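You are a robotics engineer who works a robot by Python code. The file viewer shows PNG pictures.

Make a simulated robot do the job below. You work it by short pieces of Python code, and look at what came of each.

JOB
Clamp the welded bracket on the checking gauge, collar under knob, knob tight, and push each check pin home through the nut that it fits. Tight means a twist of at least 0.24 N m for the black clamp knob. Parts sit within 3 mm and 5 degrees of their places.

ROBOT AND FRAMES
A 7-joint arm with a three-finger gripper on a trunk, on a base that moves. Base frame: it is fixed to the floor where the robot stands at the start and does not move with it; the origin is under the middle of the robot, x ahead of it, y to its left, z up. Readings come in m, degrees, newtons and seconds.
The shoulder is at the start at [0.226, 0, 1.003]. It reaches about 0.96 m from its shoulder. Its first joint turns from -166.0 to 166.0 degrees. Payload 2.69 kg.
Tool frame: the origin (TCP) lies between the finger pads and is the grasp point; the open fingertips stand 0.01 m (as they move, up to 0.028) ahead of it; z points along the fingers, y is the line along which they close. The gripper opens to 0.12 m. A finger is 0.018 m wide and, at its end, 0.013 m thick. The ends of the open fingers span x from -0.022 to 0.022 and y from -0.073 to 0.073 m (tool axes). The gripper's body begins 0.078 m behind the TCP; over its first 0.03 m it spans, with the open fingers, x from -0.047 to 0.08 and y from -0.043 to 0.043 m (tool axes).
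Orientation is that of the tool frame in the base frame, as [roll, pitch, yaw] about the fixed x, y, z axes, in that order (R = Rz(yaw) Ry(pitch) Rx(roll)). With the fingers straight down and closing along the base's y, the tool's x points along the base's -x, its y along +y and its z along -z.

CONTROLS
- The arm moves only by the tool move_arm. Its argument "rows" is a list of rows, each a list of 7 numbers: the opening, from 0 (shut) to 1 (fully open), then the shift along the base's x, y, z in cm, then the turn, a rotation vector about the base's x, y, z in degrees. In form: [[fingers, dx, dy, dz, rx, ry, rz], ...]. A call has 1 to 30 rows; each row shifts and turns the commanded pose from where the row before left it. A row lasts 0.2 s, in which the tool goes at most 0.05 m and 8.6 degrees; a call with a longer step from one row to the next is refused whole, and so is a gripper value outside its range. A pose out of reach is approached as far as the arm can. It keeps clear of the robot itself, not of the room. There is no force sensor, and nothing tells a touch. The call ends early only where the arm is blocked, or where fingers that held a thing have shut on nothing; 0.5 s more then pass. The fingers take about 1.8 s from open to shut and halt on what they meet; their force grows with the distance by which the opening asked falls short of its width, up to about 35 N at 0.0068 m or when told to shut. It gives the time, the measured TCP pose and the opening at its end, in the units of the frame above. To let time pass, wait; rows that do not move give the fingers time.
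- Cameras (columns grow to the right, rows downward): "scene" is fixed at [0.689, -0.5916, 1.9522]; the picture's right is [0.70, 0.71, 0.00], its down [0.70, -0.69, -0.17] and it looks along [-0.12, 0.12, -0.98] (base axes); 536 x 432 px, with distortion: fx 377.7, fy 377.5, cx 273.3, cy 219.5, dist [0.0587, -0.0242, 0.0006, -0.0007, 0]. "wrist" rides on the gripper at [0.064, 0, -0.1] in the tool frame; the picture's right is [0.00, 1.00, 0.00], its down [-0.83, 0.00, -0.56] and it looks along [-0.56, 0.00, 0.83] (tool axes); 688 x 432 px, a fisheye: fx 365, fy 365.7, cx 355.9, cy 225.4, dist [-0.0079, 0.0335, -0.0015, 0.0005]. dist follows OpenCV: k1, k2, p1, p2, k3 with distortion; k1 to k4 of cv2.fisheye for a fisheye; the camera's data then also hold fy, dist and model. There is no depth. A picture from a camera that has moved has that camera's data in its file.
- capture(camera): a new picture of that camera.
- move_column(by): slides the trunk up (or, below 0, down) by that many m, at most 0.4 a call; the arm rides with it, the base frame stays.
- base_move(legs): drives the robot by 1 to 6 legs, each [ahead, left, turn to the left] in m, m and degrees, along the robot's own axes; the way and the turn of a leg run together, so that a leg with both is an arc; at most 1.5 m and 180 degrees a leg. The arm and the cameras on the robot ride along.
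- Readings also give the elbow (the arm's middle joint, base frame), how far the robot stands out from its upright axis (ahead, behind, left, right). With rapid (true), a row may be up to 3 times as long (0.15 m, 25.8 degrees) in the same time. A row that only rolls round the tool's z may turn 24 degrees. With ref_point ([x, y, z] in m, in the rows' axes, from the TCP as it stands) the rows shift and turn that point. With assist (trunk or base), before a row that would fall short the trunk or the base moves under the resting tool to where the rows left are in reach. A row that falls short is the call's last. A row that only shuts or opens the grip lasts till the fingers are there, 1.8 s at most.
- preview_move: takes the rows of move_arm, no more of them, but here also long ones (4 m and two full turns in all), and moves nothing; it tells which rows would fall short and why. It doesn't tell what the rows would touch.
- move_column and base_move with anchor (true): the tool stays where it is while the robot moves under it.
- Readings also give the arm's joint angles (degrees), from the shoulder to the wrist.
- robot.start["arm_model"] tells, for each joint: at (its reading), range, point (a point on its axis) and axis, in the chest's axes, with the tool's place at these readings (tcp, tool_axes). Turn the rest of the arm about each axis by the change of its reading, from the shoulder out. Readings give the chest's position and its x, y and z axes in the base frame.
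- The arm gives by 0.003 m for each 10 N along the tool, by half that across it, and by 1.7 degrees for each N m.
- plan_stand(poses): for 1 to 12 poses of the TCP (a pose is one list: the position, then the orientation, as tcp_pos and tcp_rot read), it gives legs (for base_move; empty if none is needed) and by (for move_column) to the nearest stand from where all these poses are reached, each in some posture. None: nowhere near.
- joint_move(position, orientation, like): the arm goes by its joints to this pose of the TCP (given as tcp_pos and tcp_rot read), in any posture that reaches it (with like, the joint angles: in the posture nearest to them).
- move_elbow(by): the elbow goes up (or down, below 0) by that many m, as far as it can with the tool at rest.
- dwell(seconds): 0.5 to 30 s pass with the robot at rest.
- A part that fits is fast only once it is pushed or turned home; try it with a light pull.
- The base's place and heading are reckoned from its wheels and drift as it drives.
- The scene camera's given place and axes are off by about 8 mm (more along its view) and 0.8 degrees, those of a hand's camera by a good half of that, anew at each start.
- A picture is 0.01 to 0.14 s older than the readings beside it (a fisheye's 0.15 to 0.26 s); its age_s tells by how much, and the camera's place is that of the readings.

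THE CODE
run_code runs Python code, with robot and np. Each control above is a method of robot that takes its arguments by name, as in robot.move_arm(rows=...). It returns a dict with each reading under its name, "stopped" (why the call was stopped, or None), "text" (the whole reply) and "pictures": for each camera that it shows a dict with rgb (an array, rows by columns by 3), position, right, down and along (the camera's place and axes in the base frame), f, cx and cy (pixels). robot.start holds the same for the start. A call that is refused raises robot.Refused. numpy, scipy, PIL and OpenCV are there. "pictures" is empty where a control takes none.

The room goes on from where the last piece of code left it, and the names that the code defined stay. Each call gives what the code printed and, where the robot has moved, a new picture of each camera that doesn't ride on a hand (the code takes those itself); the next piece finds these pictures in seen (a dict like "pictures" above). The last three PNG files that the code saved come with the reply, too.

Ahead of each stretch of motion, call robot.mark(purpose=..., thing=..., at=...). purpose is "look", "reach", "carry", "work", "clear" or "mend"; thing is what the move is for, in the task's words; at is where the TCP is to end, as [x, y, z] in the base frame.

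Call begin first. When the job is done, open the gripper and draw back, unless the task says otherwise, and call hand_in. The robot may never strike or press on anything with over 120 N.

Request:
begin()

```text
The code runs in /workdir/runs/start0.
time: 0.0
tcp_pos: [0.4153, -0.0776, 1.1325]
tcp_rot: [-180.0, 0.0, 179.9]
grip_width: 0.12
joint angles: [-53.0, 116.2, 33.1, 120.3, 32.8, 115.2, 84.4]
elbow: [0.4292, 0.2352, 1.1884]
trunk travel left (down, up): [-0.58, 0.034]
robot x, y, heading: [-0.0026, 0.0029, 0.1]
stands out: [0.496, 0.306, 0.309, 0.306]
chest position: [0.1264, 0.0002, 1.0027]
chest axes: [[1.0, 0.0, 0.0], [0.0, 1.0, 0.0], [0.0, 0.0, 1.0]]
at 0 s; pictures: scene
```

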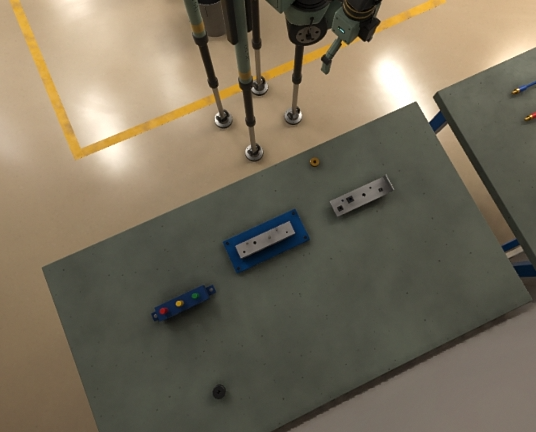

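```python
import cv2
from PIL import Image
s=robot.start
print({k:v for k,v in s.items() if k not in('pictures',)})
p=s['pictures']['scene']
print({k:v for k,v in p.items() if k!='rgb'})
im=p['rgb']
Image.fromarray(cv2.resize(im,None,fx=3,fy=3,interpolation=cv2.INTER_CUBIC)).save('s0.png')
w=robot.capture(camera='wrist')
print(w['text'])
pw=w['pictures']['wrist']
print({k:v for k,v in pw.items() if k!='rgb'})
Image.fromarray(cv2.resize(pw['rgb'],None,fx=2,fy=2,interpolation=cv2.INTER_CUBIC)).save('w0.png')
```

```text
{'stopped': None, 'text': 'time: 0.0\ntcp_pos: [0.4153, -0.0776, 1.1325]\ntcp_rot: [-180.0, 0.0, 179.9]\ngrip_width: 0.12\njoint angles: [-53.0, 116.2, 33.1, 120.3, 32.8, 115.2, 84.4]\nelbow: [0.4292, 0.2352, 1.1884]\ntrunk travel left (down, up): [-0.58, 0.034]\nrobot x, y, heading: [-0.0026, 0.0029, 0.1]\nstands out: [0.496, 0.306, 0.309, 0.306]\nchest position: [0.1264, 0.0002, 1.0027]\nchest axes: [[1.0, 0.0, 0.0], [0.0, 1.0, 0.0], [0.0, 0.0, 1.0]]', 'time': 0.0, 'tcp_pos': [0.4153, -0.0776, 1.1325], 'tcp_rot': [-180.0, 0.0, 179.9], 'grip_width': 0.12, 'joint angles': [-53.0, 116.2, 33.1, 120.3, 32.8, 115.2, 84.4], 'elbow': [0.4292, 0.2352, 1.1884], 'trunk travel left (down, up)': [-0.58, 0.034], 'robot x, y, heading': [-0.0026, 0.0029, 0.1], 'stands out': [0.496, 0.306, 0.309, 0.306], 'chest position': [0.1264, 0.0002, 1.0027], 'chest axes': [[1.0, 0.0, 0.0], [0.0, 1.0, 0.0], [0.0, 0.0, 1.0]], 'arm_model': {'at': [-53.0, 116.22, 33.11, 120.32, 32.82, 115.16, 84.42], 'range': [[-164.0, 164.0], [-66.0, 124.0], [-147.0, 147.0], [2.0, 147.0], [-164.0, 164.0], [-115.0, 115.0], [-172.0, 172.0]], 'point': [[0.1, 0.0, 0.1], [0.1, 0.0, 0.0], [0.1583, 0.0774, 0.0477], [0.3019, 0.2359, 0.1856], [0.312, 0.1429, 0.2614], [0.2904, -0.0776, 0.3656], [0.2904, -0.0776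, 0.2956]], 'axis': [[0.0, 0.0, -1.0], [0.7987, -0.6017, 0.0], [0.5398, 0.7165, 0.4418], [0.8142, -0.3113, -0.49], [-0.0881, -0.9006, 0.4256], [0.9953, -0.0972, 0.0004], [0.0004, -0.0005, -1.0]], 'slides': [False, False, False, False, False, False, False], 'tcp': [0.2905, -0.0777, 0.1302], 'tool_axes': [[-1.0, -0.0001, -0.0004], [-0.0001, 1.0, -0.0005], [0.0004, -0.0005, -1.0]]}}
{'position': array([ 0.689 , -0.5916,  1.9522]), 'right': array([0.6993, 0.7149, 0.    ]), 'down': array([ 0.704 , -0.6887, -0.1735]), 'along': array([-0.124 ,  0.1213, -0.9848]), 'f': 377.7, 'cx': 273.3, 'cy': 219.5, 'fy': 377.5, 'dist': array([ 0.0587, -0.0242,  0.0006, -0.0007,  0.    ]), 'model': 'radial', 'age_s': 0.053}
taken
{'position': array([ 0.3529, -0.0782,  1.2322]), 'right': array([-4.6e-03,  1.0e+00,  3.0e-04]), 'down': array([0.8309, 0.0037, 0.5563]), 'along': array([ 0.5563,  0.0028, -0.8309]), 'f': 365.0, 'cx': 355.9, 'cy': 225.4, 'fy': 365.7, 'dist': array([-0.0079,  0.0335, -0.0015,  0.0005]), 'model': 'fisheye', 'age_s': 0.233}
at 0 s; pictures: s0.png, w0.png
```

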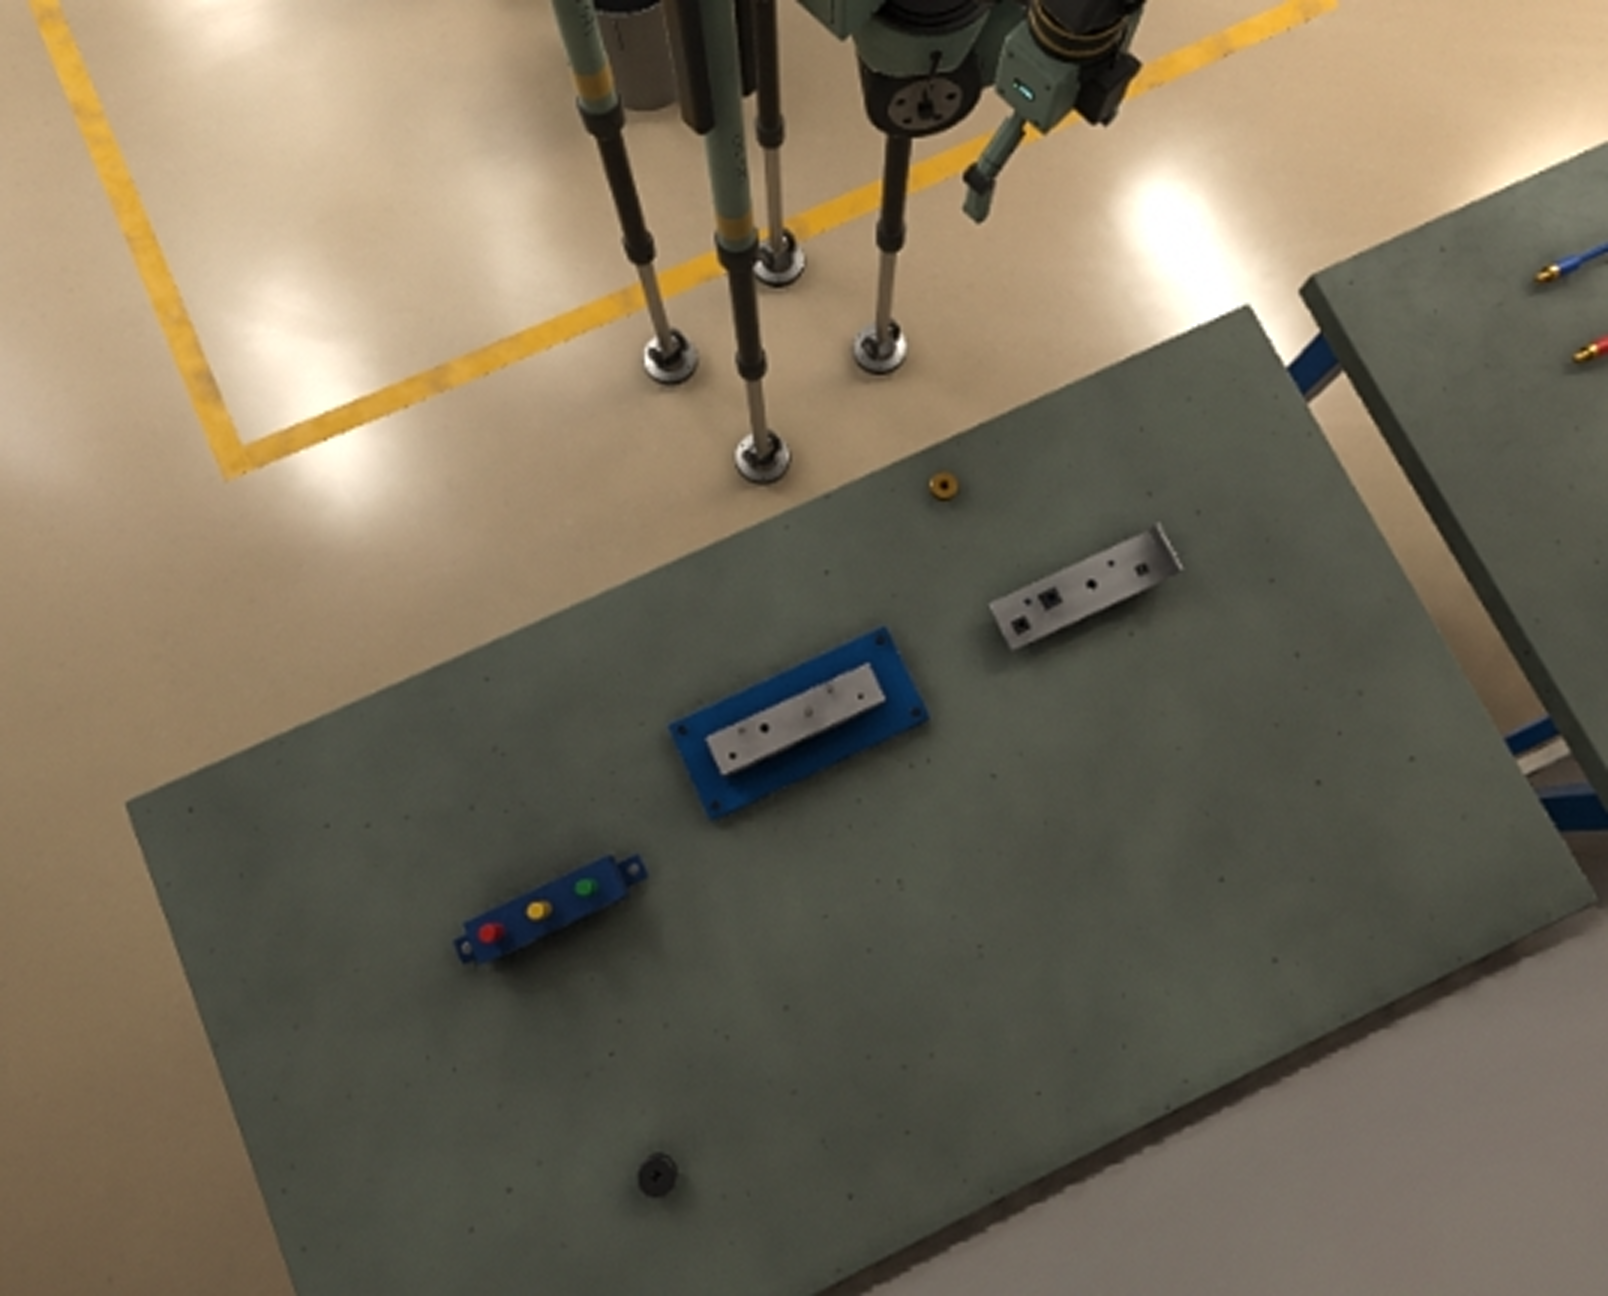

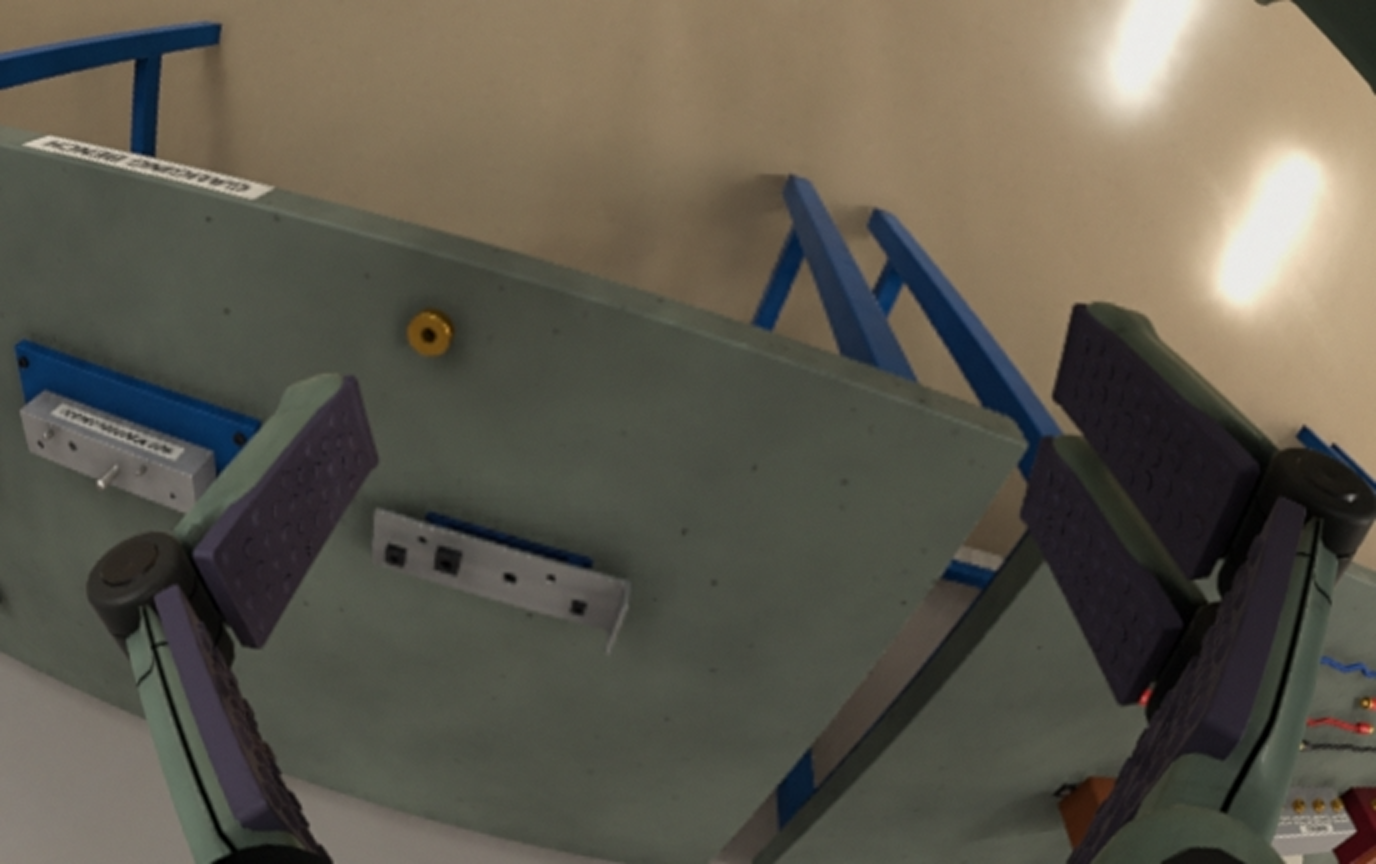

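```python
from scipy.spatial.transform import Rotation as Rot
from scipy.optimize import least_squares
np.set_printoptions(precision=4,suppress=True)
def Kof(p): return np.array([[p['f'],0,p['cx']],[0,p['fy'],p['cy']],[0,0,1.]])
def Rof(p):
    R=np.stack([p['right'],p['down'],p['along']],1)
    u,_,vt=np.linalg.svd(R); return u@vt
def ray(p,uv):
    pts=np.array(uv,float).reshape(-1,1,2)
    if p['model']=='fisheye': n=cv2.fisheye.undistortPoints(pts,Kof(p),np.array(p['dist'],float))
    else: n=cv2.undistortPoints(pts,Kof(p),np.array(p['dist'],float))
    n=n.reshape(-1,2); d=np.c_[n,np.ones(len(n))]@Rof(p).T
    d/=np.linalg.norm(d,axis=1)[:,None]
    return d[0] if np.ndim(uv)==1 else d
def proj(p,X):
    X=np.array(X,float); one=X.ndim==1; X=X.reshape(-1,3)
    c=(X-p['position'])@Rof(p)
    if p['model']=='fisheye':
        r=np.hypot(c[:,0],c[:,1]); th=np.arctan2(r,c[:,2]); k=p['dist']
        td=th*(1+k[0]*th**2+k[1]*th**4+k[2]*th**6+k[3]*th**8)
        sc=td/np.maximum(r,1e-12)
        uv=np.c_[p['f']*c[:,0]*sc+p['cx'],p['fy']*c[:,1]*sc+p['cy']]
    else:
        uv=cv2.projectPoints(c.reshape(-1,1,3),np.zeros(3),np.zeros(3),Kof(p),np.array(p['dist'],float))[0].reshape(-1,2)
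    return uv[0] if one else uv
def onz(p,uv,z):
    d=ray(p,uv); o=np.array(p['position'])
    if d.ndim==1: return o+d*(z-o[2])/d[2]
    return o+d*((z-o[2])/d[:,2])[:,None]
def tri(obs):
    A=np.zeros((3,3));b=np.zeros(3)
    for p,uv in obs:
        d=ray(p,uv);M=np.eye(3)-np.outer(d,d);A+=M;b+=M@p['position']
    X=np.linalg.solve(A,b)
    return X,[np.round(proj(p,X)-uv,1) for p,uv in obs]
def crop(p,x0,y0,x1,y1,sc,name,grid=10,pts=None,gain=1.0):
    im=p['rgb'] if isinstance(p,dict) else p
    c=cv2.resize(im[y0:y1,x0:x1],None,fx=sc,fy=sc,interpolation=cv2.INTER_CUBIC)
    if gain!=1: c=np.clip(255*(c/255.)**(1/gain),0,255).astype(np.uint8)
    c=np.ascontiguousarray(c)
    if grid:
        for x in range((x0//grid+1)*grid,x1,grid):
            X=int((x-x0+.5)*sc); cv2.line(c,(X,0),(X,8),(255,255,0),1); cv2.putText(c,str(x),(X-12,20),0,.38,(255,255,0),1)
        for y in range((y0//grid+1)*grid,y1,grid):
            Y=int((y-y0+.5)*sc); cv2.line(c,(0,Y),(8,Y),(255,255,0),1); cv2.putText(c,str(y),(10,Y+4),0,.38,(255,255,0),1)
    if pts is not None:
        for u,v in pts:
            cv2.drawMarker(c,(int(round((u-x0+.5)*sc)),int(round((v-y0+.5)*sc))),(255,0,255),cv2.MARKER_CROSS,7,1)
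    if name: Image.fromarray(c).save(name)
    return c
S0=p;W0=pw
crop(S0,210,140,410,290,7,'a.png',gain=1.3)
crop(W0,0,140,340,340,4,'b.png',grid=20,gain=1.3)
crop(S0,140,270,250,410,8,'c.png',gain=1.3)
print(tri([(S0,(314.3,161.5)),(W0,(214.3,167.3))]))
print(tri([(S0,(340,208)),(W0,(197.5,277.5))]))
print(tri([(S0,(363.5,194.3)),(W0,(254.5,288.5))]))
print(tri([(S0,(286.7,231.7)),(W0,(86,247.5))]))
print(tri([(S0,(416,101.5)),(W0,(512,223))]))
```

```text
(array([ 0.5151, -0.2435,  0.8654]), [array([1.4, 0.1]), array([-2.5, -2.7])])
(array([ 0.6678, -0.2962,  0.8858]), [array([ 1.5, -0.1]), array([-2.4, -2.1])])
(array([ 0.6867, -0.2172,  0.8828]), [array([ 1.5, -0.3]), array([-2.5, -2. ])])
(array([ 0.6105, -0.4578,  0.9017]), [array([1.1, 0.2]), array([-1.6, -1.5])])
(array([0.5951, 0.1203, 0.8598]), [array([ 1.5, -1.3]), array([-3.8, -1.6])])
at 0 s; pictures: a.png, b.png, c.png
```

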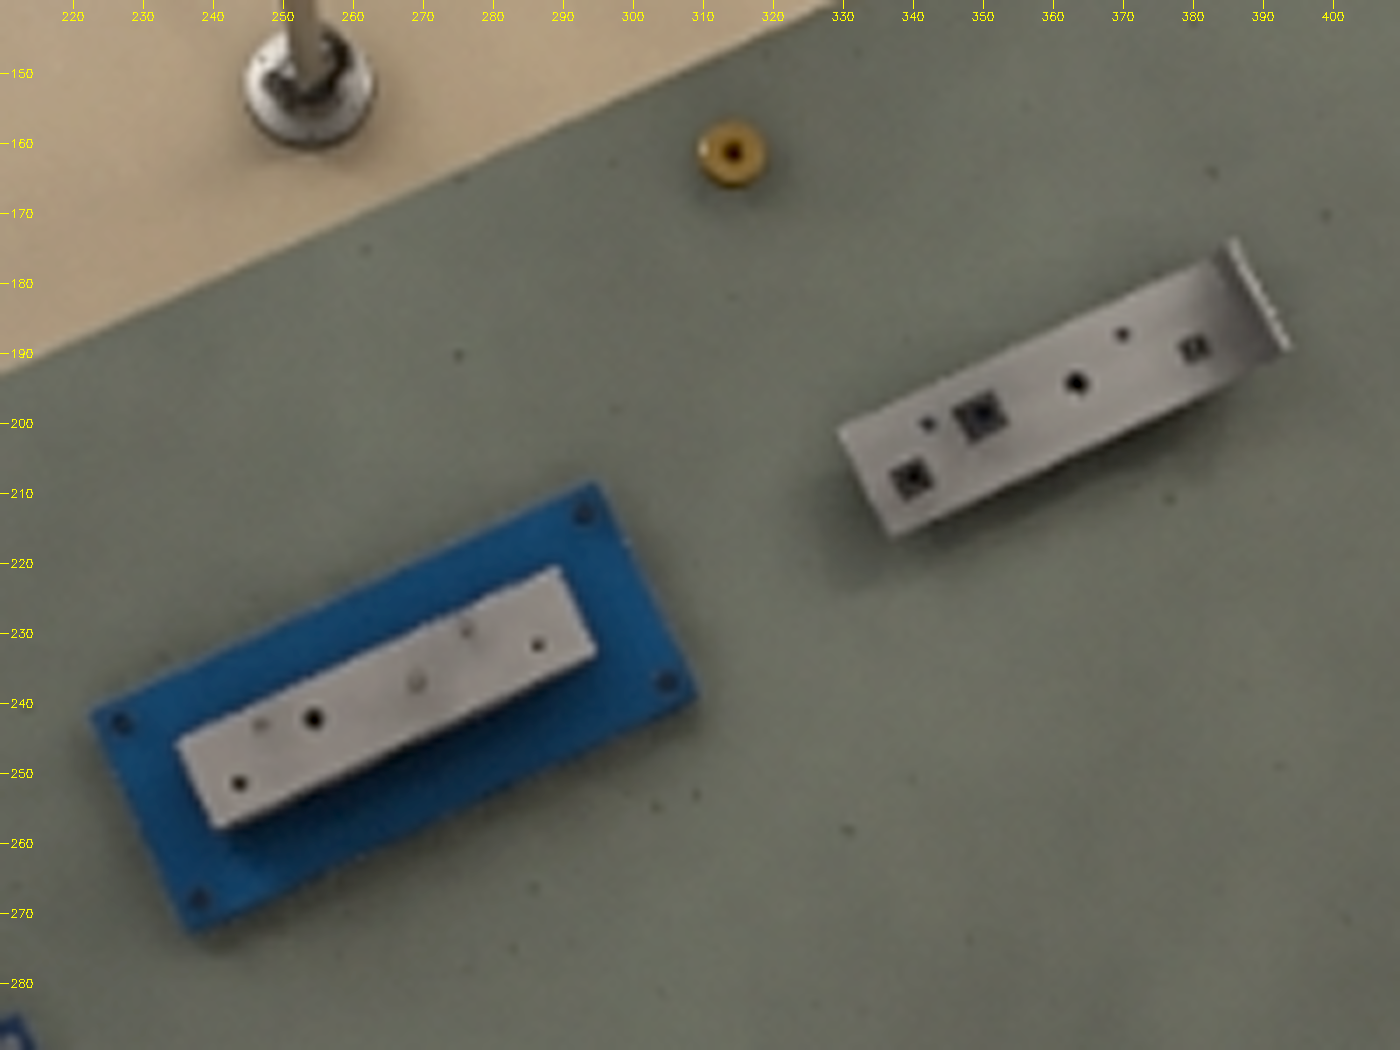

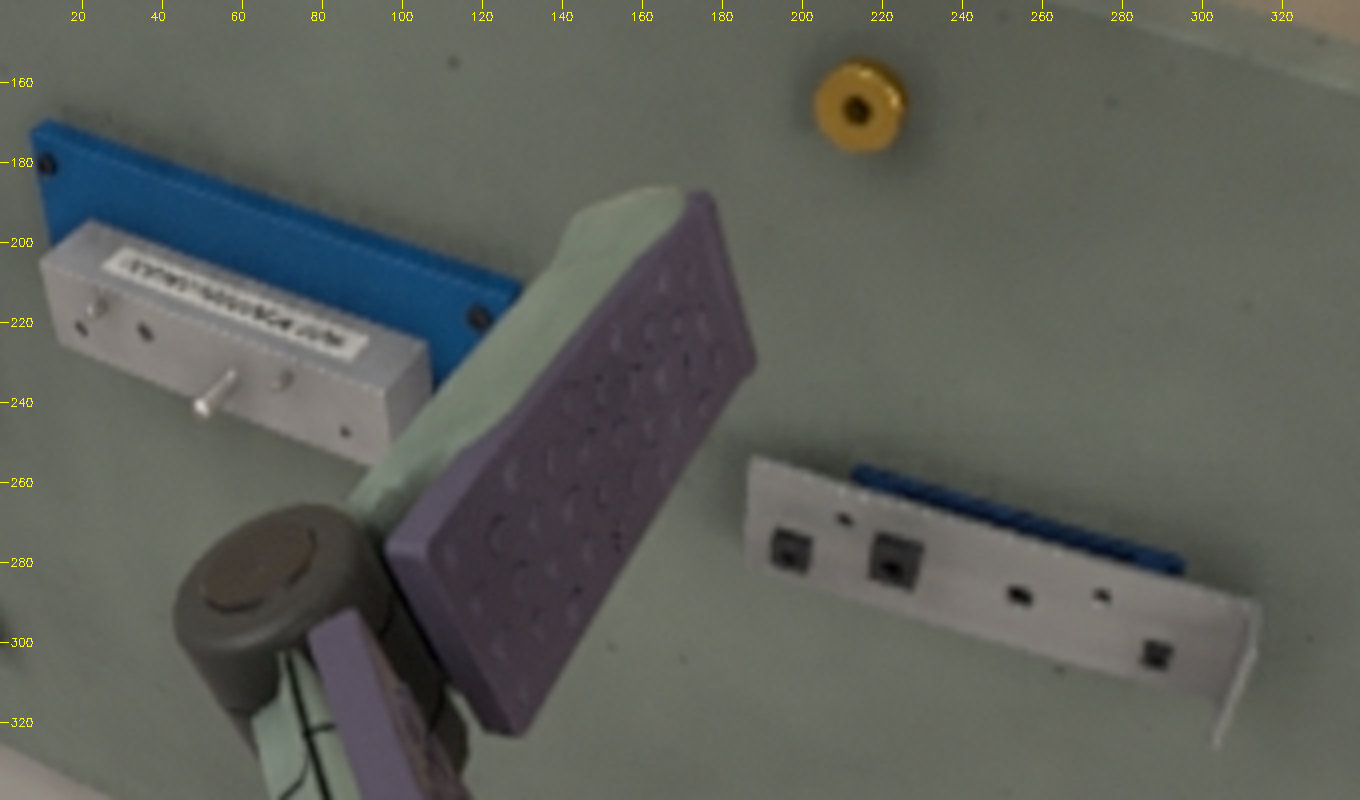

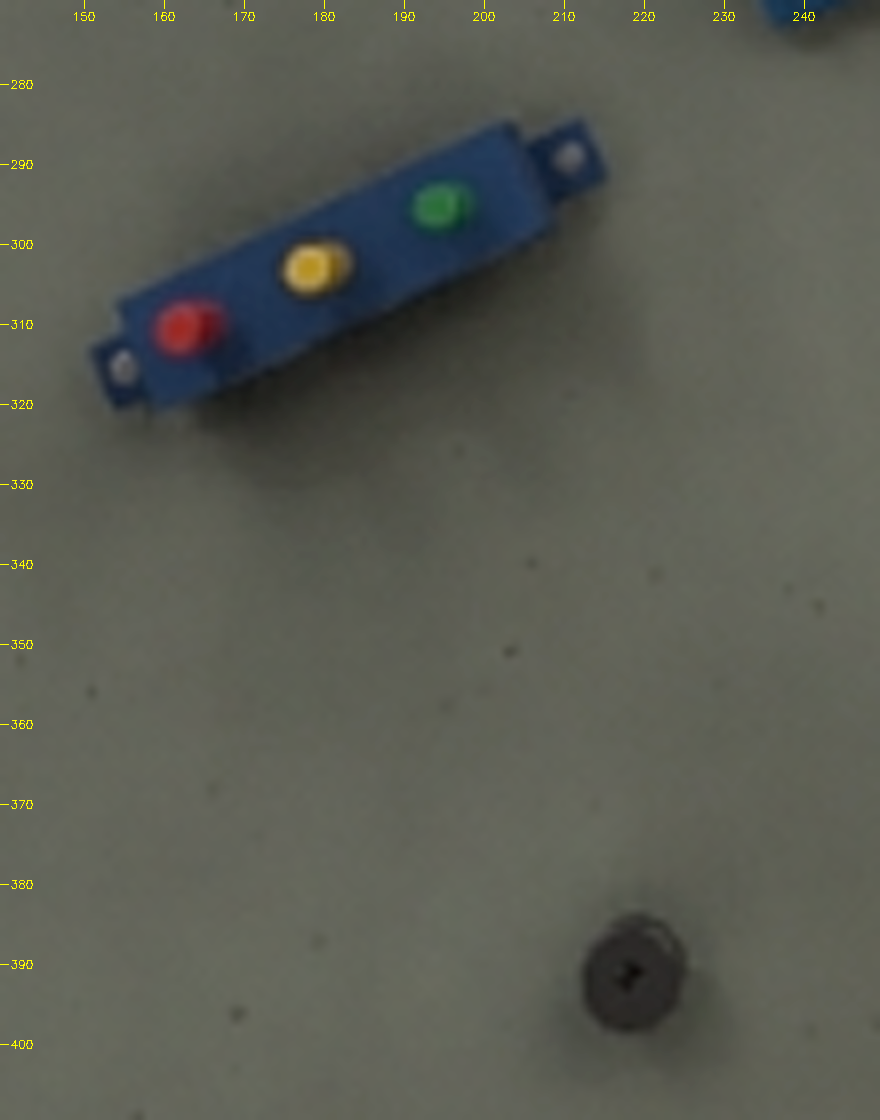

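```python
for n,uv,z in [('tab c1',(42,267.5),.855),('tab c2',(416,101.5),.855),('tab c3',(533,300),.855),('collar',(314.3,161.3),.865),('br c1',(329.3,201),.883),('br c2',(337,216.3),.883),('br fl1',(385.7,173.7),.92),('br fl2',(393.7,189.5),.92),('br hole',(363.3,194.3),.883),
  ('g1',(235,246),.9),('g2',(289,220.5),.9),('g3',(295,233),.9),('g4',(240.7,258.3),.9),('stud',(269,237),.93),('red',(162,310.7),.93),('yel',(178,303),.93),('grn',(194,295.3),.93),('knob',(218.3,392),.89),('foot',(254,151),0.02),('foot',(293,116),.02),('foot',(223,119),.02),('foot',(259,87),.02),('t2',(436,91),.9)]:
    print(n,onz(S0,uv,z))
```

```text
tab c1 [ 0.1917 -1.0207  0.855 ]
tab c2 [0.5943 0.1169 0.855 ]
tab c3 [ 1.2189 -0.0985  0.855 ]
collar [ 0.5113 -0.2457  0.865 ]
br c1 [ 0.6289 -0.3059  0.883 ]
br c2 [ 0.6757 -0.3224  0.883 ]
br fl1 [ 0.6869 -0.1459  0.92  ]
br fl2 [ 0.7337 -0.1638  0.92  ]
br hole [ 0.6838 -0.2214  0.883 ]
g1 [ 0.5355 -0.5909  0.9   ]
g2 [ 0.5896 -0.4323  0.9   ]
g3 [ 0.6267 -0.4453  0.9   ]
g4 [ 0.5714 -0.6031  0.9   ]
stud [ 0.5867 -0.5079  0.93  ]
red [ 0.53  -0.843  0.93 ]
yel [ 0.5445 -0.8005  0.93  ]
grn [ 0.5592 -0.7575  0.93  ]
knob [ 0.782  -0.8834  0.89  ]
foot [ 0.107  -0.1668  0.02  ]
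foot [0.112  0.1228 0.02  ]
foot [-0.1408 -0.1612  0.02  ]
foot [-0.1384  0.108   0.02  ]
t2 [0.6171 0.1538 0.9   ]
at 0 s; pictures: none, as the robot has not moved
```

```python
poses=[[0.684,-0.221,0.89,180,0,-109.5],[0.684,-0.221,1.0,180,0,-109.5],[0.587,-0.508,0.91,180,0,-109.5],[0.587,-0.508,1.02,180,0,-109.5],[0.513,-0.245,0.88,180,0,-109.5],[0.782,-0.883,0.89,180,0,-150],[0.782,-0.883,1.0,180,0,-150],[0.53,-0.843,0.93,180,0,-109.5],[0.53,-0.843,1.03,180,0,-109.5]]
r=robot.plan_stand(poses=poses);print(r['text'])
AM=s['arm_model']
def FK(q,full=False):
    T=np.eye(4);pts=[]
    for i in range(7):
        a=np.array(AM['axis'][i]);a/=np.linalg.norm(a);pt=np.array(AM['point'][i])
        pts.append(T[:3,:3]@pt+T[:3,3])
        R=Rot.from_rotvec(a*np.radians(q[i]-AM['at'][i])).as_matrix()
        M=np.eye(4);M[:3,:3]=R;M[:3,3]=pt-R@pt;T=T@M
    P=T[:3,:3]@np.array(AM['tcp'])+T[:3,3];R=T[:3,:3]@np.array(AM['tool_axes']).T
    return (P,R,np.array(pts)) if full else (P,R)
rng=np.array(AM['range'])
def IK(P,R,q0,ez=0.17):
    def f(q):
        p,r,pts=FK(q,True)
        return np.r_[(p-P)*1000,Rot.from_matrix(r@R.T).as_rotvec()*300,(pts[3,2]-ez)*5]
    o=least_squares(f,np.clip(q0,rng[:,0]+.1,rng[:,1]-.1),bounds=(rng[:,0],rng[:,1]))
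    return o.x,np.linalg.norm(o.fun[:6])
def Ryaw(y): return Rot.from_euler('xyz',[180,0,y],degrees=True).as_matrix()
for st in [(0.04,-0.40,-19.5),(0.03,-0.45,-19.5),(0.02,-0.48,-25)]:
    Rb=Rot.from_euler('z',st[2],degrees=True).as_matrix();ch=np.array([st[0],st[1],0])+Rb@np.array([.126,0,1.003])
    print(st)
    for po in poses:
        q,e=IK(Rb.T@(np.array(po[:3])-ch),Rb.T@Ryaw(po[5]),np.array([-50,115,90,100,0,90,60.]))
        print('  ',po[:3],np.round(q),round(e,2))
print(onz(S0,(213,35),0))
```

```text
legs: [[0.15, -0.525, 0.0], [0.0, 0.0, -15.0]]
by: 0.0
(0.04, -0.4, -19.5)
   [0.684, -0.221, 0.89] [-102.  119.   96.  100.   62.   80.   96.] 0.0
   [0.684, -0.221, 1.0] [-101.  117.   81.   92.   62.   97.   96.] 0.0
   [0.587, -0.508, 0.91] [-87. 117.  76. 131.  61.  83.  45.] 0.0
   [0.587, -0.508, 1.02] [-84. 115.  60. 120.  53. 100.  44.] 0.0
   [0.513, -0.245, 0.88] [-132.  117.   82.  131.   64.   78.   92.] 0.0
   [0.782, -0.883, 0.89] [  4. 123. 147.  52.  28.  77. 100.] 0.0
   [0.782, -0.883, 1.0] [  4. 122. 132.  36.  39.  96. 101.] 0.0
   [0.53, -0.843, 0.93] [-24. 118.  86. 106.  62.  86.   8.] 0.0
   [0.53, -0.843, 1.03] [-22. 116.  73.  97.  61. 102.   8.] 0.0
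(0.03, -0.45, -19.5)
   [0.684, -0.221, 0.89] [-101.  119.  101.   92.   61.   80.  104.] 0.0
   [0.684, -0.221, 1.0] [-100.  118.   85.   84.   63.   97.  104.] 0.0
   [0.587, -0.508, 0.91] [-94. 117.  76. 129.  61.  83.  54.] 0.0
   [0.587, -0.508, 1.02] [-92. 115.  61. 119.  54. 100.  53.] 0.0
   [0.513, -0.245, 0.88] [-131.  118.   86.  123.   64.   78.  100.] 0.0
   [0.782, -0.883, 0.89] [ -9. 122. 129.  60.  43.  78.  96.] 0.0
   [0.782, -0.883, 1.0] [-10. 120. 110.  48.  55.  97.  96.] 0.0
   [0.53, -0.843, 0.93] [-33. 117.  82. 113.  62.  86.  10.] 0.0
   [0.53, -0.843, 1.03] [-31. 116.  69. 103.  59. 102.   9.] 0.0
(0.02, -0.48, -25)
   [0.684, -0.221, 0.89] [-102.  120.  108.   81.   57.   79.  113.] 0.0
   [0.684, -0.221, 1.0] [-102.  118.   91.   72.   63.   97.  113.] 0.0
   [0.587, -0.508, 0.91] [-105.  117.   79.  125.   62.   83.   63.] 0.0
   [0.587, -0.508, 1.02] [-102.  116.   64.  115.   55.  100.   63.] 0.0
   [0.513, -0.245, 0.88] [-134.  118.   91.  114.   64.   78.  107.] 0.0
   [0.782, -0.883, 0.89] [-23. 121. 124.  64.  47.  79.  98.] 0.0
   [0.782, -0.883, 1.0] [-23. 120. 105.  52.  58.  97.  98.] 0.0
   [0.53, -0.843, 0.93] [-48. 117.  80. 117.  61.  86.  15.] 0.0
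   [0.53, -0.843, 1.03] [-46. 116.  67. 107.  58. 102.  14.] 0.0
[-0.5541  0.1474  0.    ]
at 0 s; pictures: scene
```

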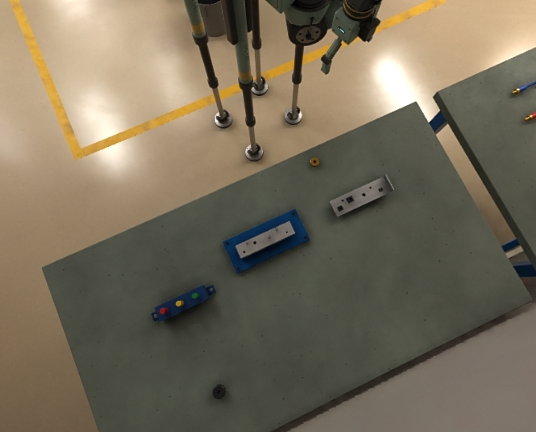

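```python
robot.mark(purpose='reach',thing='welded bracket (stand at the gauging bench)',at=[0.395,-0.66,1.1325])
r=robot.base_move(legs=[[0.106,-0.44,-19.5]]);print(r['text'])
V={}
def snap(name,r,cmd=None,save=True):
    w=robot.capture(camera='wrist');p=w['pictures']['wrist']
    p['tcp']=np.array(r['tcp_pos']);p['rot']=np.array(r['tcp_rot']);p['q']=np.array(r['joint angles']);p['grip']=r['grip_width'];p['cmd']=cmd
    p['chest']=np.array(r['chest position']);p['chax']=np.array(r['chest axes'])
    V[name]=p
    Rt=Rot.from_euler('xyz',p['rot'],degrees=True).as_matrix()
    print(name,'cam in tool',Rt.T@(p['position']-p['tcp']),'rot',np.degrees(Rot.from_matrix(Rt.T@Rof(p)).as_rotvec()))
    if save: crop(p,0,0,688,432,2,name+'.png',grid=50,gain=1.2)
    return p
W1=snap('W1',r)
```

```text
time: 3.9
tcp_pos: [0.4043, -0.6631, 1.1325]
tcp_rot: [179.9, 0.0, 161.2]
grip_width: 0.12
joint angles: [-53.0, 116.3, 33.1, 120.3, 32.8, 115.2, 84.4]
elbow: [0.5149, -0.3697, 1.1845]
trunk travel left (down, up): [-0.58, 0.034]
robot x, y, heading: [0.0335, -0.4524, -19.0]
stands out: [0.496, 0.306, 0.309, 0.306]
chest position: [0.1548, -0.4943, 1.0029]
chest axes: [[0.9466, -0.3224, -0.0002], [0.3224, 0.9466, 0.0001], [0.0001, -0.0001, 1.0]]
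W1 cam in tool [ 0.0639  0.0001 -0.0988] rot [-26.5073 -26.4238  86.8159]
at 4 s; pictures: scene, W1.png
```

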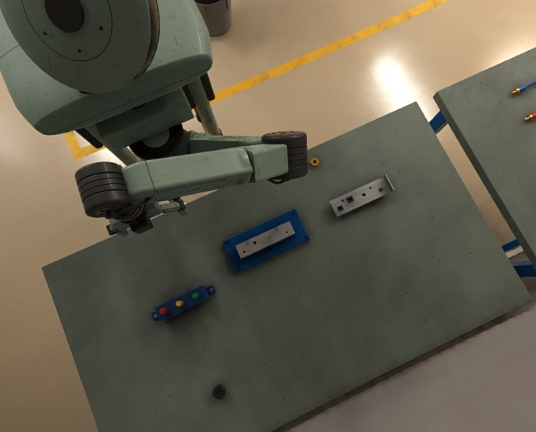

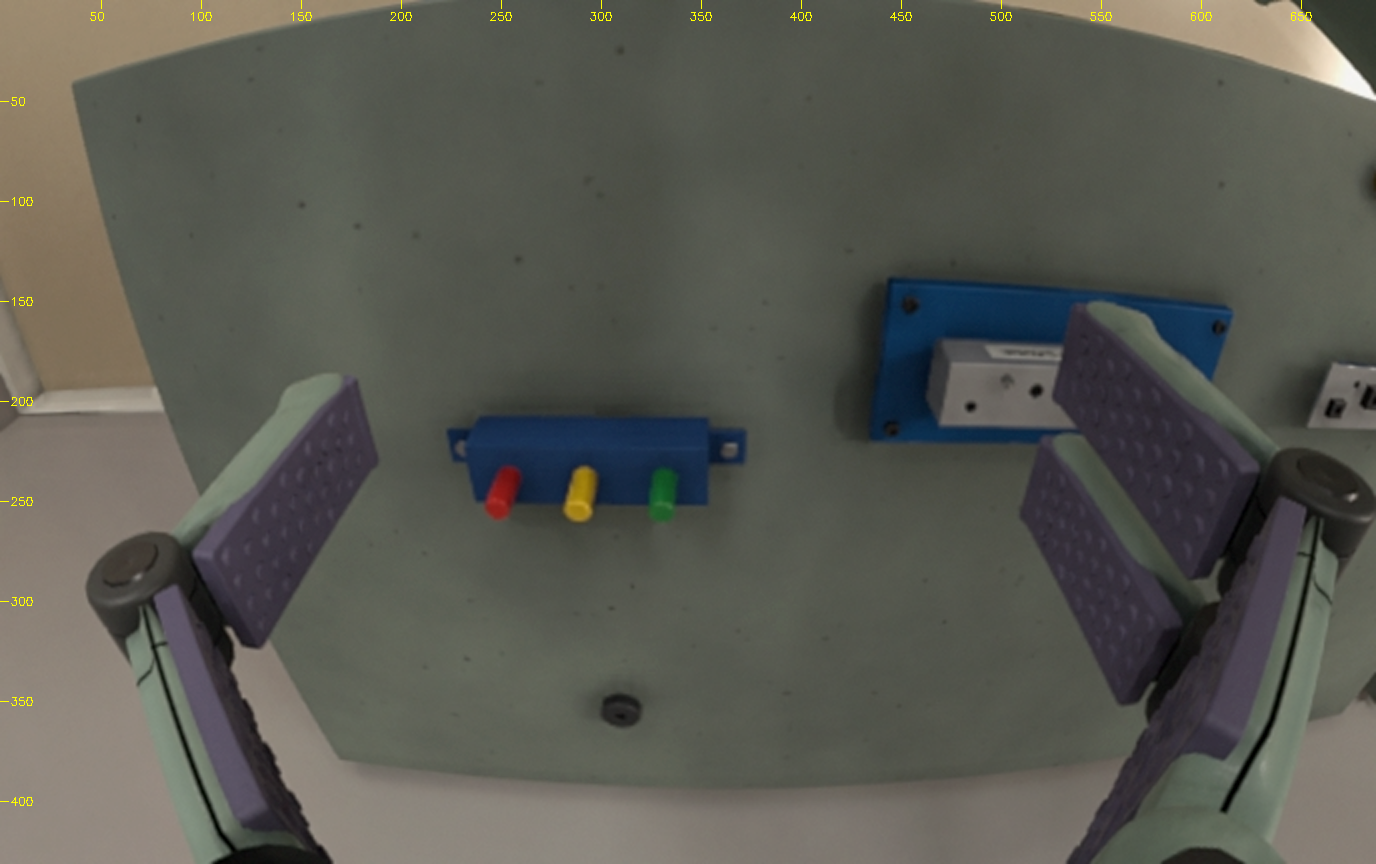

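```python
crop(W1,215,195,385,375,7,'a.png',gain=1.5)
crop(W1,425,130,688,230,6,'b.png',gain=1.5)
for n,a,b in [('red',(162,310.7),(248.5,253)),('yel',(178,303),(288.5,254.5)),('grn',(194,295.3),(330.5,255)),('knob',(218.3,392),(309.7,356.5)),('gh1',(243.7,251.3),(484.7,202.7)),('gh2',(254.3,242.2),(517.5,194.7)),('bolt',(227,242.8),(454.5,152)),('bolt',(237.8,268),(445.7,214)),('tabc',(42,267.5),(36,41))]:
    print(n,tri([(S0,a),(W1,b)]))
```

```text
red (array([ 0.5327, -0.8371,  0.9269]), [array([ 2.7, -0.9]), array([-6.3,  0.4])])
yel (array([ 0.5469, -0.7936,  0.9298]), [array([ 2.6, -1.2]), array([-6.6,  0.9])])
grn (array([ 0.5609, -0.7503,  0.9314]), [array([ 2.4, -1.5]), array([-6.5,  1.4])])
knob (array([ 0.7851, -0.8777,  0.8812]), [array([ 2.9, -1.7]), array([-4.9,  0.8])])
gh1 (array([ 0.5632, -0.5781,  0.9132]), [array([ 1.1, -1.9]), array([-5. ,  2.5])])
gh2 (array([ 0.565 , -0.5402,  0.9133]), [array([ 0.9, -1.9]), array([-4.7,  2.7])])
bolt (array([ 0.5097, -0.5952,  0.8871]), [array([ 1.1, -1.8]), array([-4.9,  2.5])])
bolt (array([ 0.5827, -0.6206,  0.8851]), [array([ 1.6, -2.1]), array([-5.7,  2.4])])
tabc (array([ 0.1893, -1.025 ,  0.8415]), [array([1.1, 0.7]), array([-1.9, -1.7])])
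at 4 s; pictures: a.png, b.png
```

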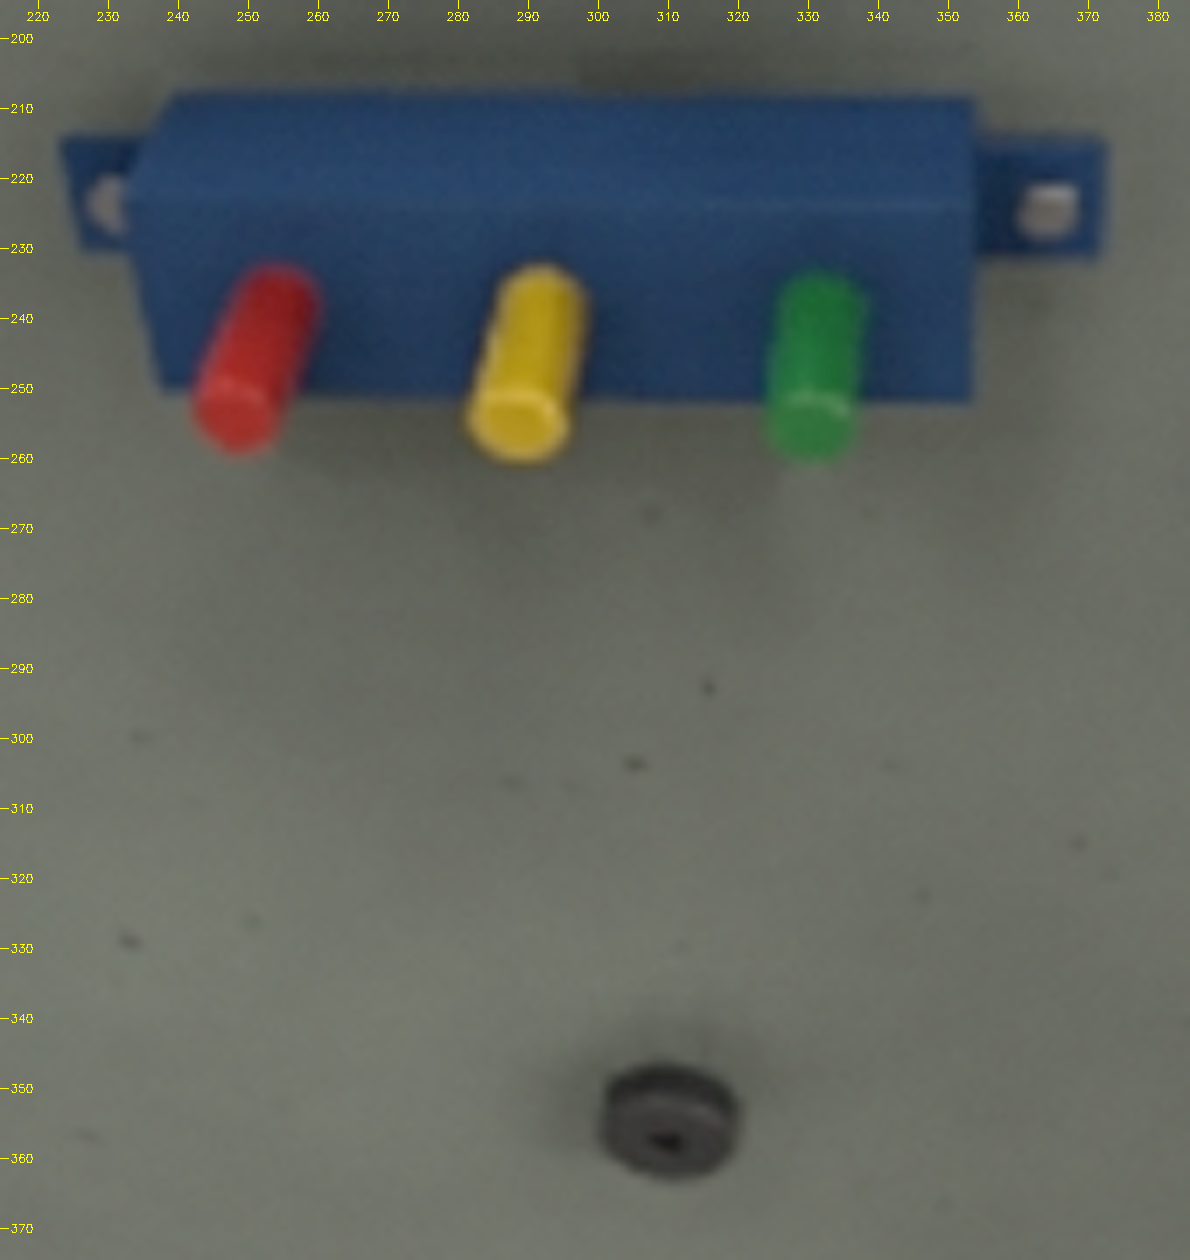

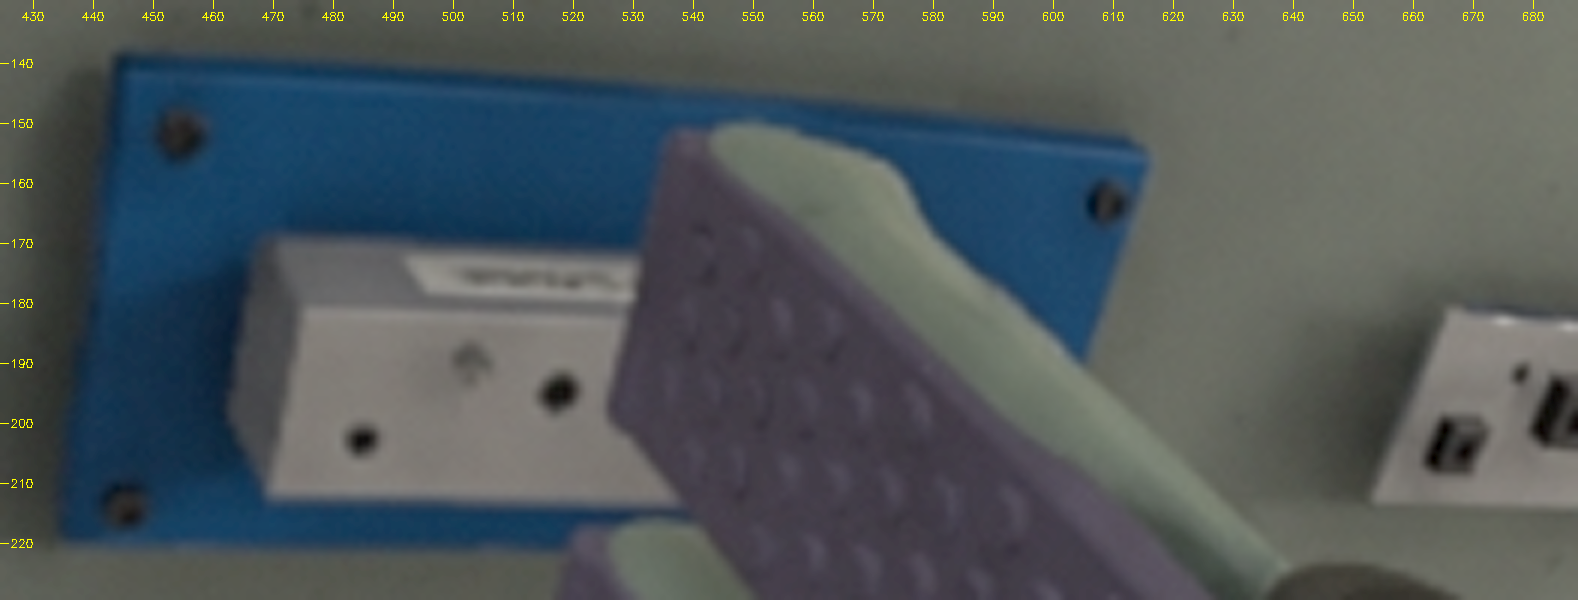

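```python
CP=np.array([0.4043,-0.6631,1.1325]);CR=Ryaw(161.15);CG=1.0
LOG=[]
def mkrows(segs):
    # segs: (pos, R or yaw or None, grip or None, nrows, ease)
    P,R,G=CP.copy(),CR.copy(),CG;rows=[]
    for sg in segs:
        pos,ro,g,n=sg[:4];ease=sg[4] if len(sg)>4 else 'l'
        pos=P if pos is None else np.array(pos,float)
        R1=R if ro is None else (Ryaw(ro) if np.isscalar(ro) else ro)
        g=G if g is None else g
        rv=np.degrees(Rot.from_matrix(R1@R.T).as_rotvec())
        t=np.linspace(0,1,n+1)
        e={'l':t,'io':.5*t+.5*(.5-.5*np.cos(np.pi*t)),'i':.5*t+.5*(1-np.cos(np.pi*t/2)),'o':.4*t+.6*np.sin(np.pi*t/2)}[ease]
        for i in range(n):
            d=e[i+1]-e[i]
            rows.append([float(G+(g-G)*t[i+1])]+[float(x) for x in (pos-P)*100*d]+[float(x) for x in rv*d])
        P,R,G=pos,R1,g
    return rows,P,R,G
def yawof(R): return np.degrees(np.arctan2(R[1,0],R[0,0]))%360
def go(segs,prev=False,quiet=False):
    global CP,CR,CG,last
    rows,P,R,G=mkrows(segs)
    if prev:
        print(len(rows),np.max(np.linalg.norm(np.array(rows)[:,1:4],axis=1)),np.max(np.linalg.norm(np.array(rows)[:,4:],axis=1)))
        print(robot.preview_move(rows=rows)['text']);return
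    r=robot.move_arm(rows=rows);CP,CR,CG=P,R,G;last=r
    rep(r);return r
def rep(r):
    Rm=Rot.from_euler('xyz',r['tcp_rot'],degrees=True).as_matrix()
    LOG.append((CP.copy(),CR.copy(),r))
    print('t',r['time'],'stopped',r['stopped'],'tcp',r['tcp_pos'],r['tcp_rot'],'grip',r['grip_width'],'q',r['joint angles'],'chest z',r['chest position'][2])
    print('   meas-cmd mm',np.round((np.array(r['tcp_pos'])-CP)*1000,1),'deg',np.round(np.degrees(Rot.from_matrix(Rm@CR.T).as_rotvec()),2))
def sn(name,save=True): return snap(name,last,(CP.copy(),CR.copy()),save)
W1['cmd']=(CP.copy(),CR.copy())
go([([0.535,-0.535,1.04],195,1,7,'io'),([0.6,-0.48,1.01],250.5,.9,8),([0.684,-0.221,0.96],250.5,.7,8)],prev=True)
robot.mark(purpose='reach',thing='welded bracket',at=[0.684,-0.221,0.895])
r=go([([0.535,-0.535,1.04],195,1,7,'io')]);print(r['text'])
W2=sn('W2')
```

```text
23 3.7461655792087085 6.937499999999998
every row is in reach
t 5.8 stopped None tcp [0.5354, -0.5353, 1.0386] [179.9, 0.1, -164.7] grip 0.12 q [-87.4, 109.1, 49.9, 125.4, 49.5, 107.8, 94.4] chest z 1.0025
   meas-cmd mm [ 0.4 -0.3 -1.4] deg [ 0.12 -0.07  0.3 ]
time: 5.8
tcp_pos: [0.5354, -0.5353, 1.0386]
tcp_rot: [179.9, 0.1, -164.7]
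grip_width: 0.12
joint angles: [-87.4, 109.1, 49.9, 125.4, 49.5, 107.8, 94.4]
elbow: [0.3983, -0.2269, 1.1428]
joints allow a turn about the tool's z of: [80.0, -10.0]
trunk travel left (down, up): [-0.58, 0.034]
robot x, y, heading: [0.0335, -0.4522, -19.0]
stands out: [0.548, 0.306, 0.405, 0.306]
chest position: [0.1547, -0.494, 1.0025]
chest axes: [[0.9466, -0.3223, 0.0], [0.3223, 0.9466, 0.0001], [0.0, -0.0001, 1.0]]
W2 cam in tool [ 0.066  -0.0007 -0.0985] rot [-26.5185 -26.4436  86.959 ]
at 6 s; pictures: scene, W2.png
```

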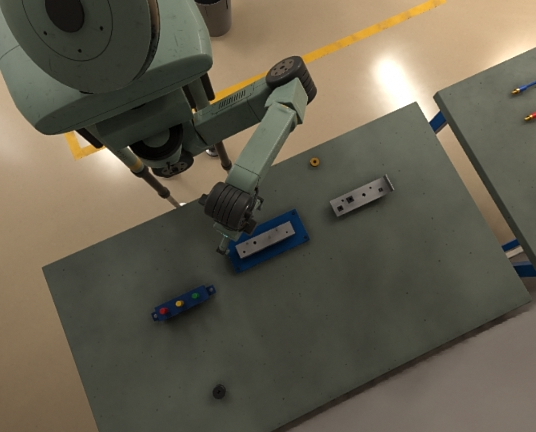

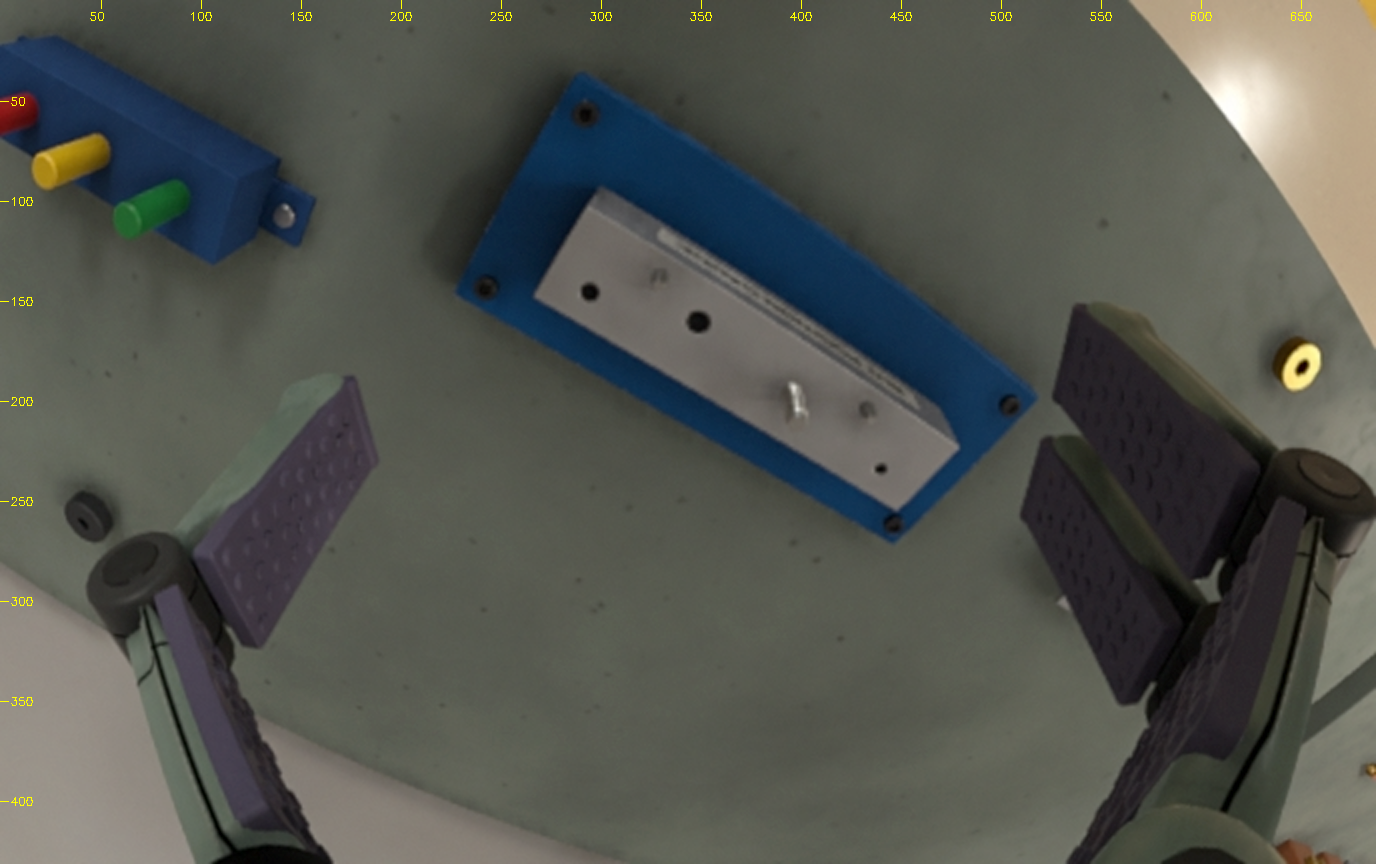

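```python
r=go([([0.578,-0.505,1.0],226,.9,5,'io')])
W3=sn('W3')
r=go([([0.65,-0.315,0.985],250.5,.75,7,'io')])
W4=sn('W4')
```

```text
t 7.2 stopped None tcp [0.5789, -0.5033, 0.9996] [179.9, -0.1, -134.0] grip 0.1078 q [-92.5, 111.3, 60.6, 123.4, 55.6, 100.5, 75.4] chest z 1.0029
   meas-cmd mm [ 0.9  1.7 -0.4] deg [-0.    0.14 -0.  ]
W3 cam in tool [ 0.066  -0.0009 -0.0988] rot [-26.4263 -26.3767  86.7936]
t 9.2 stopped None tcp [0.6508, -0.3134, 0.9859] [-179.9, 0.0, -109.7] grip 0.0905 q [-101.6, 106.6, 70.2, 102.9, 68.8, 104.5, 83.9] chest z 1.0032
   meas-cmd mm [0.8 1.6 0.9] deg [-0.03 -0.09 -0.2 ]
W4 cam in tool [ 0.0652 -0.0003 -0.0974] rot [-26.5511 -26.415   86.8262]
at 9 s; pictures: scene, W3.png, W4.png
```

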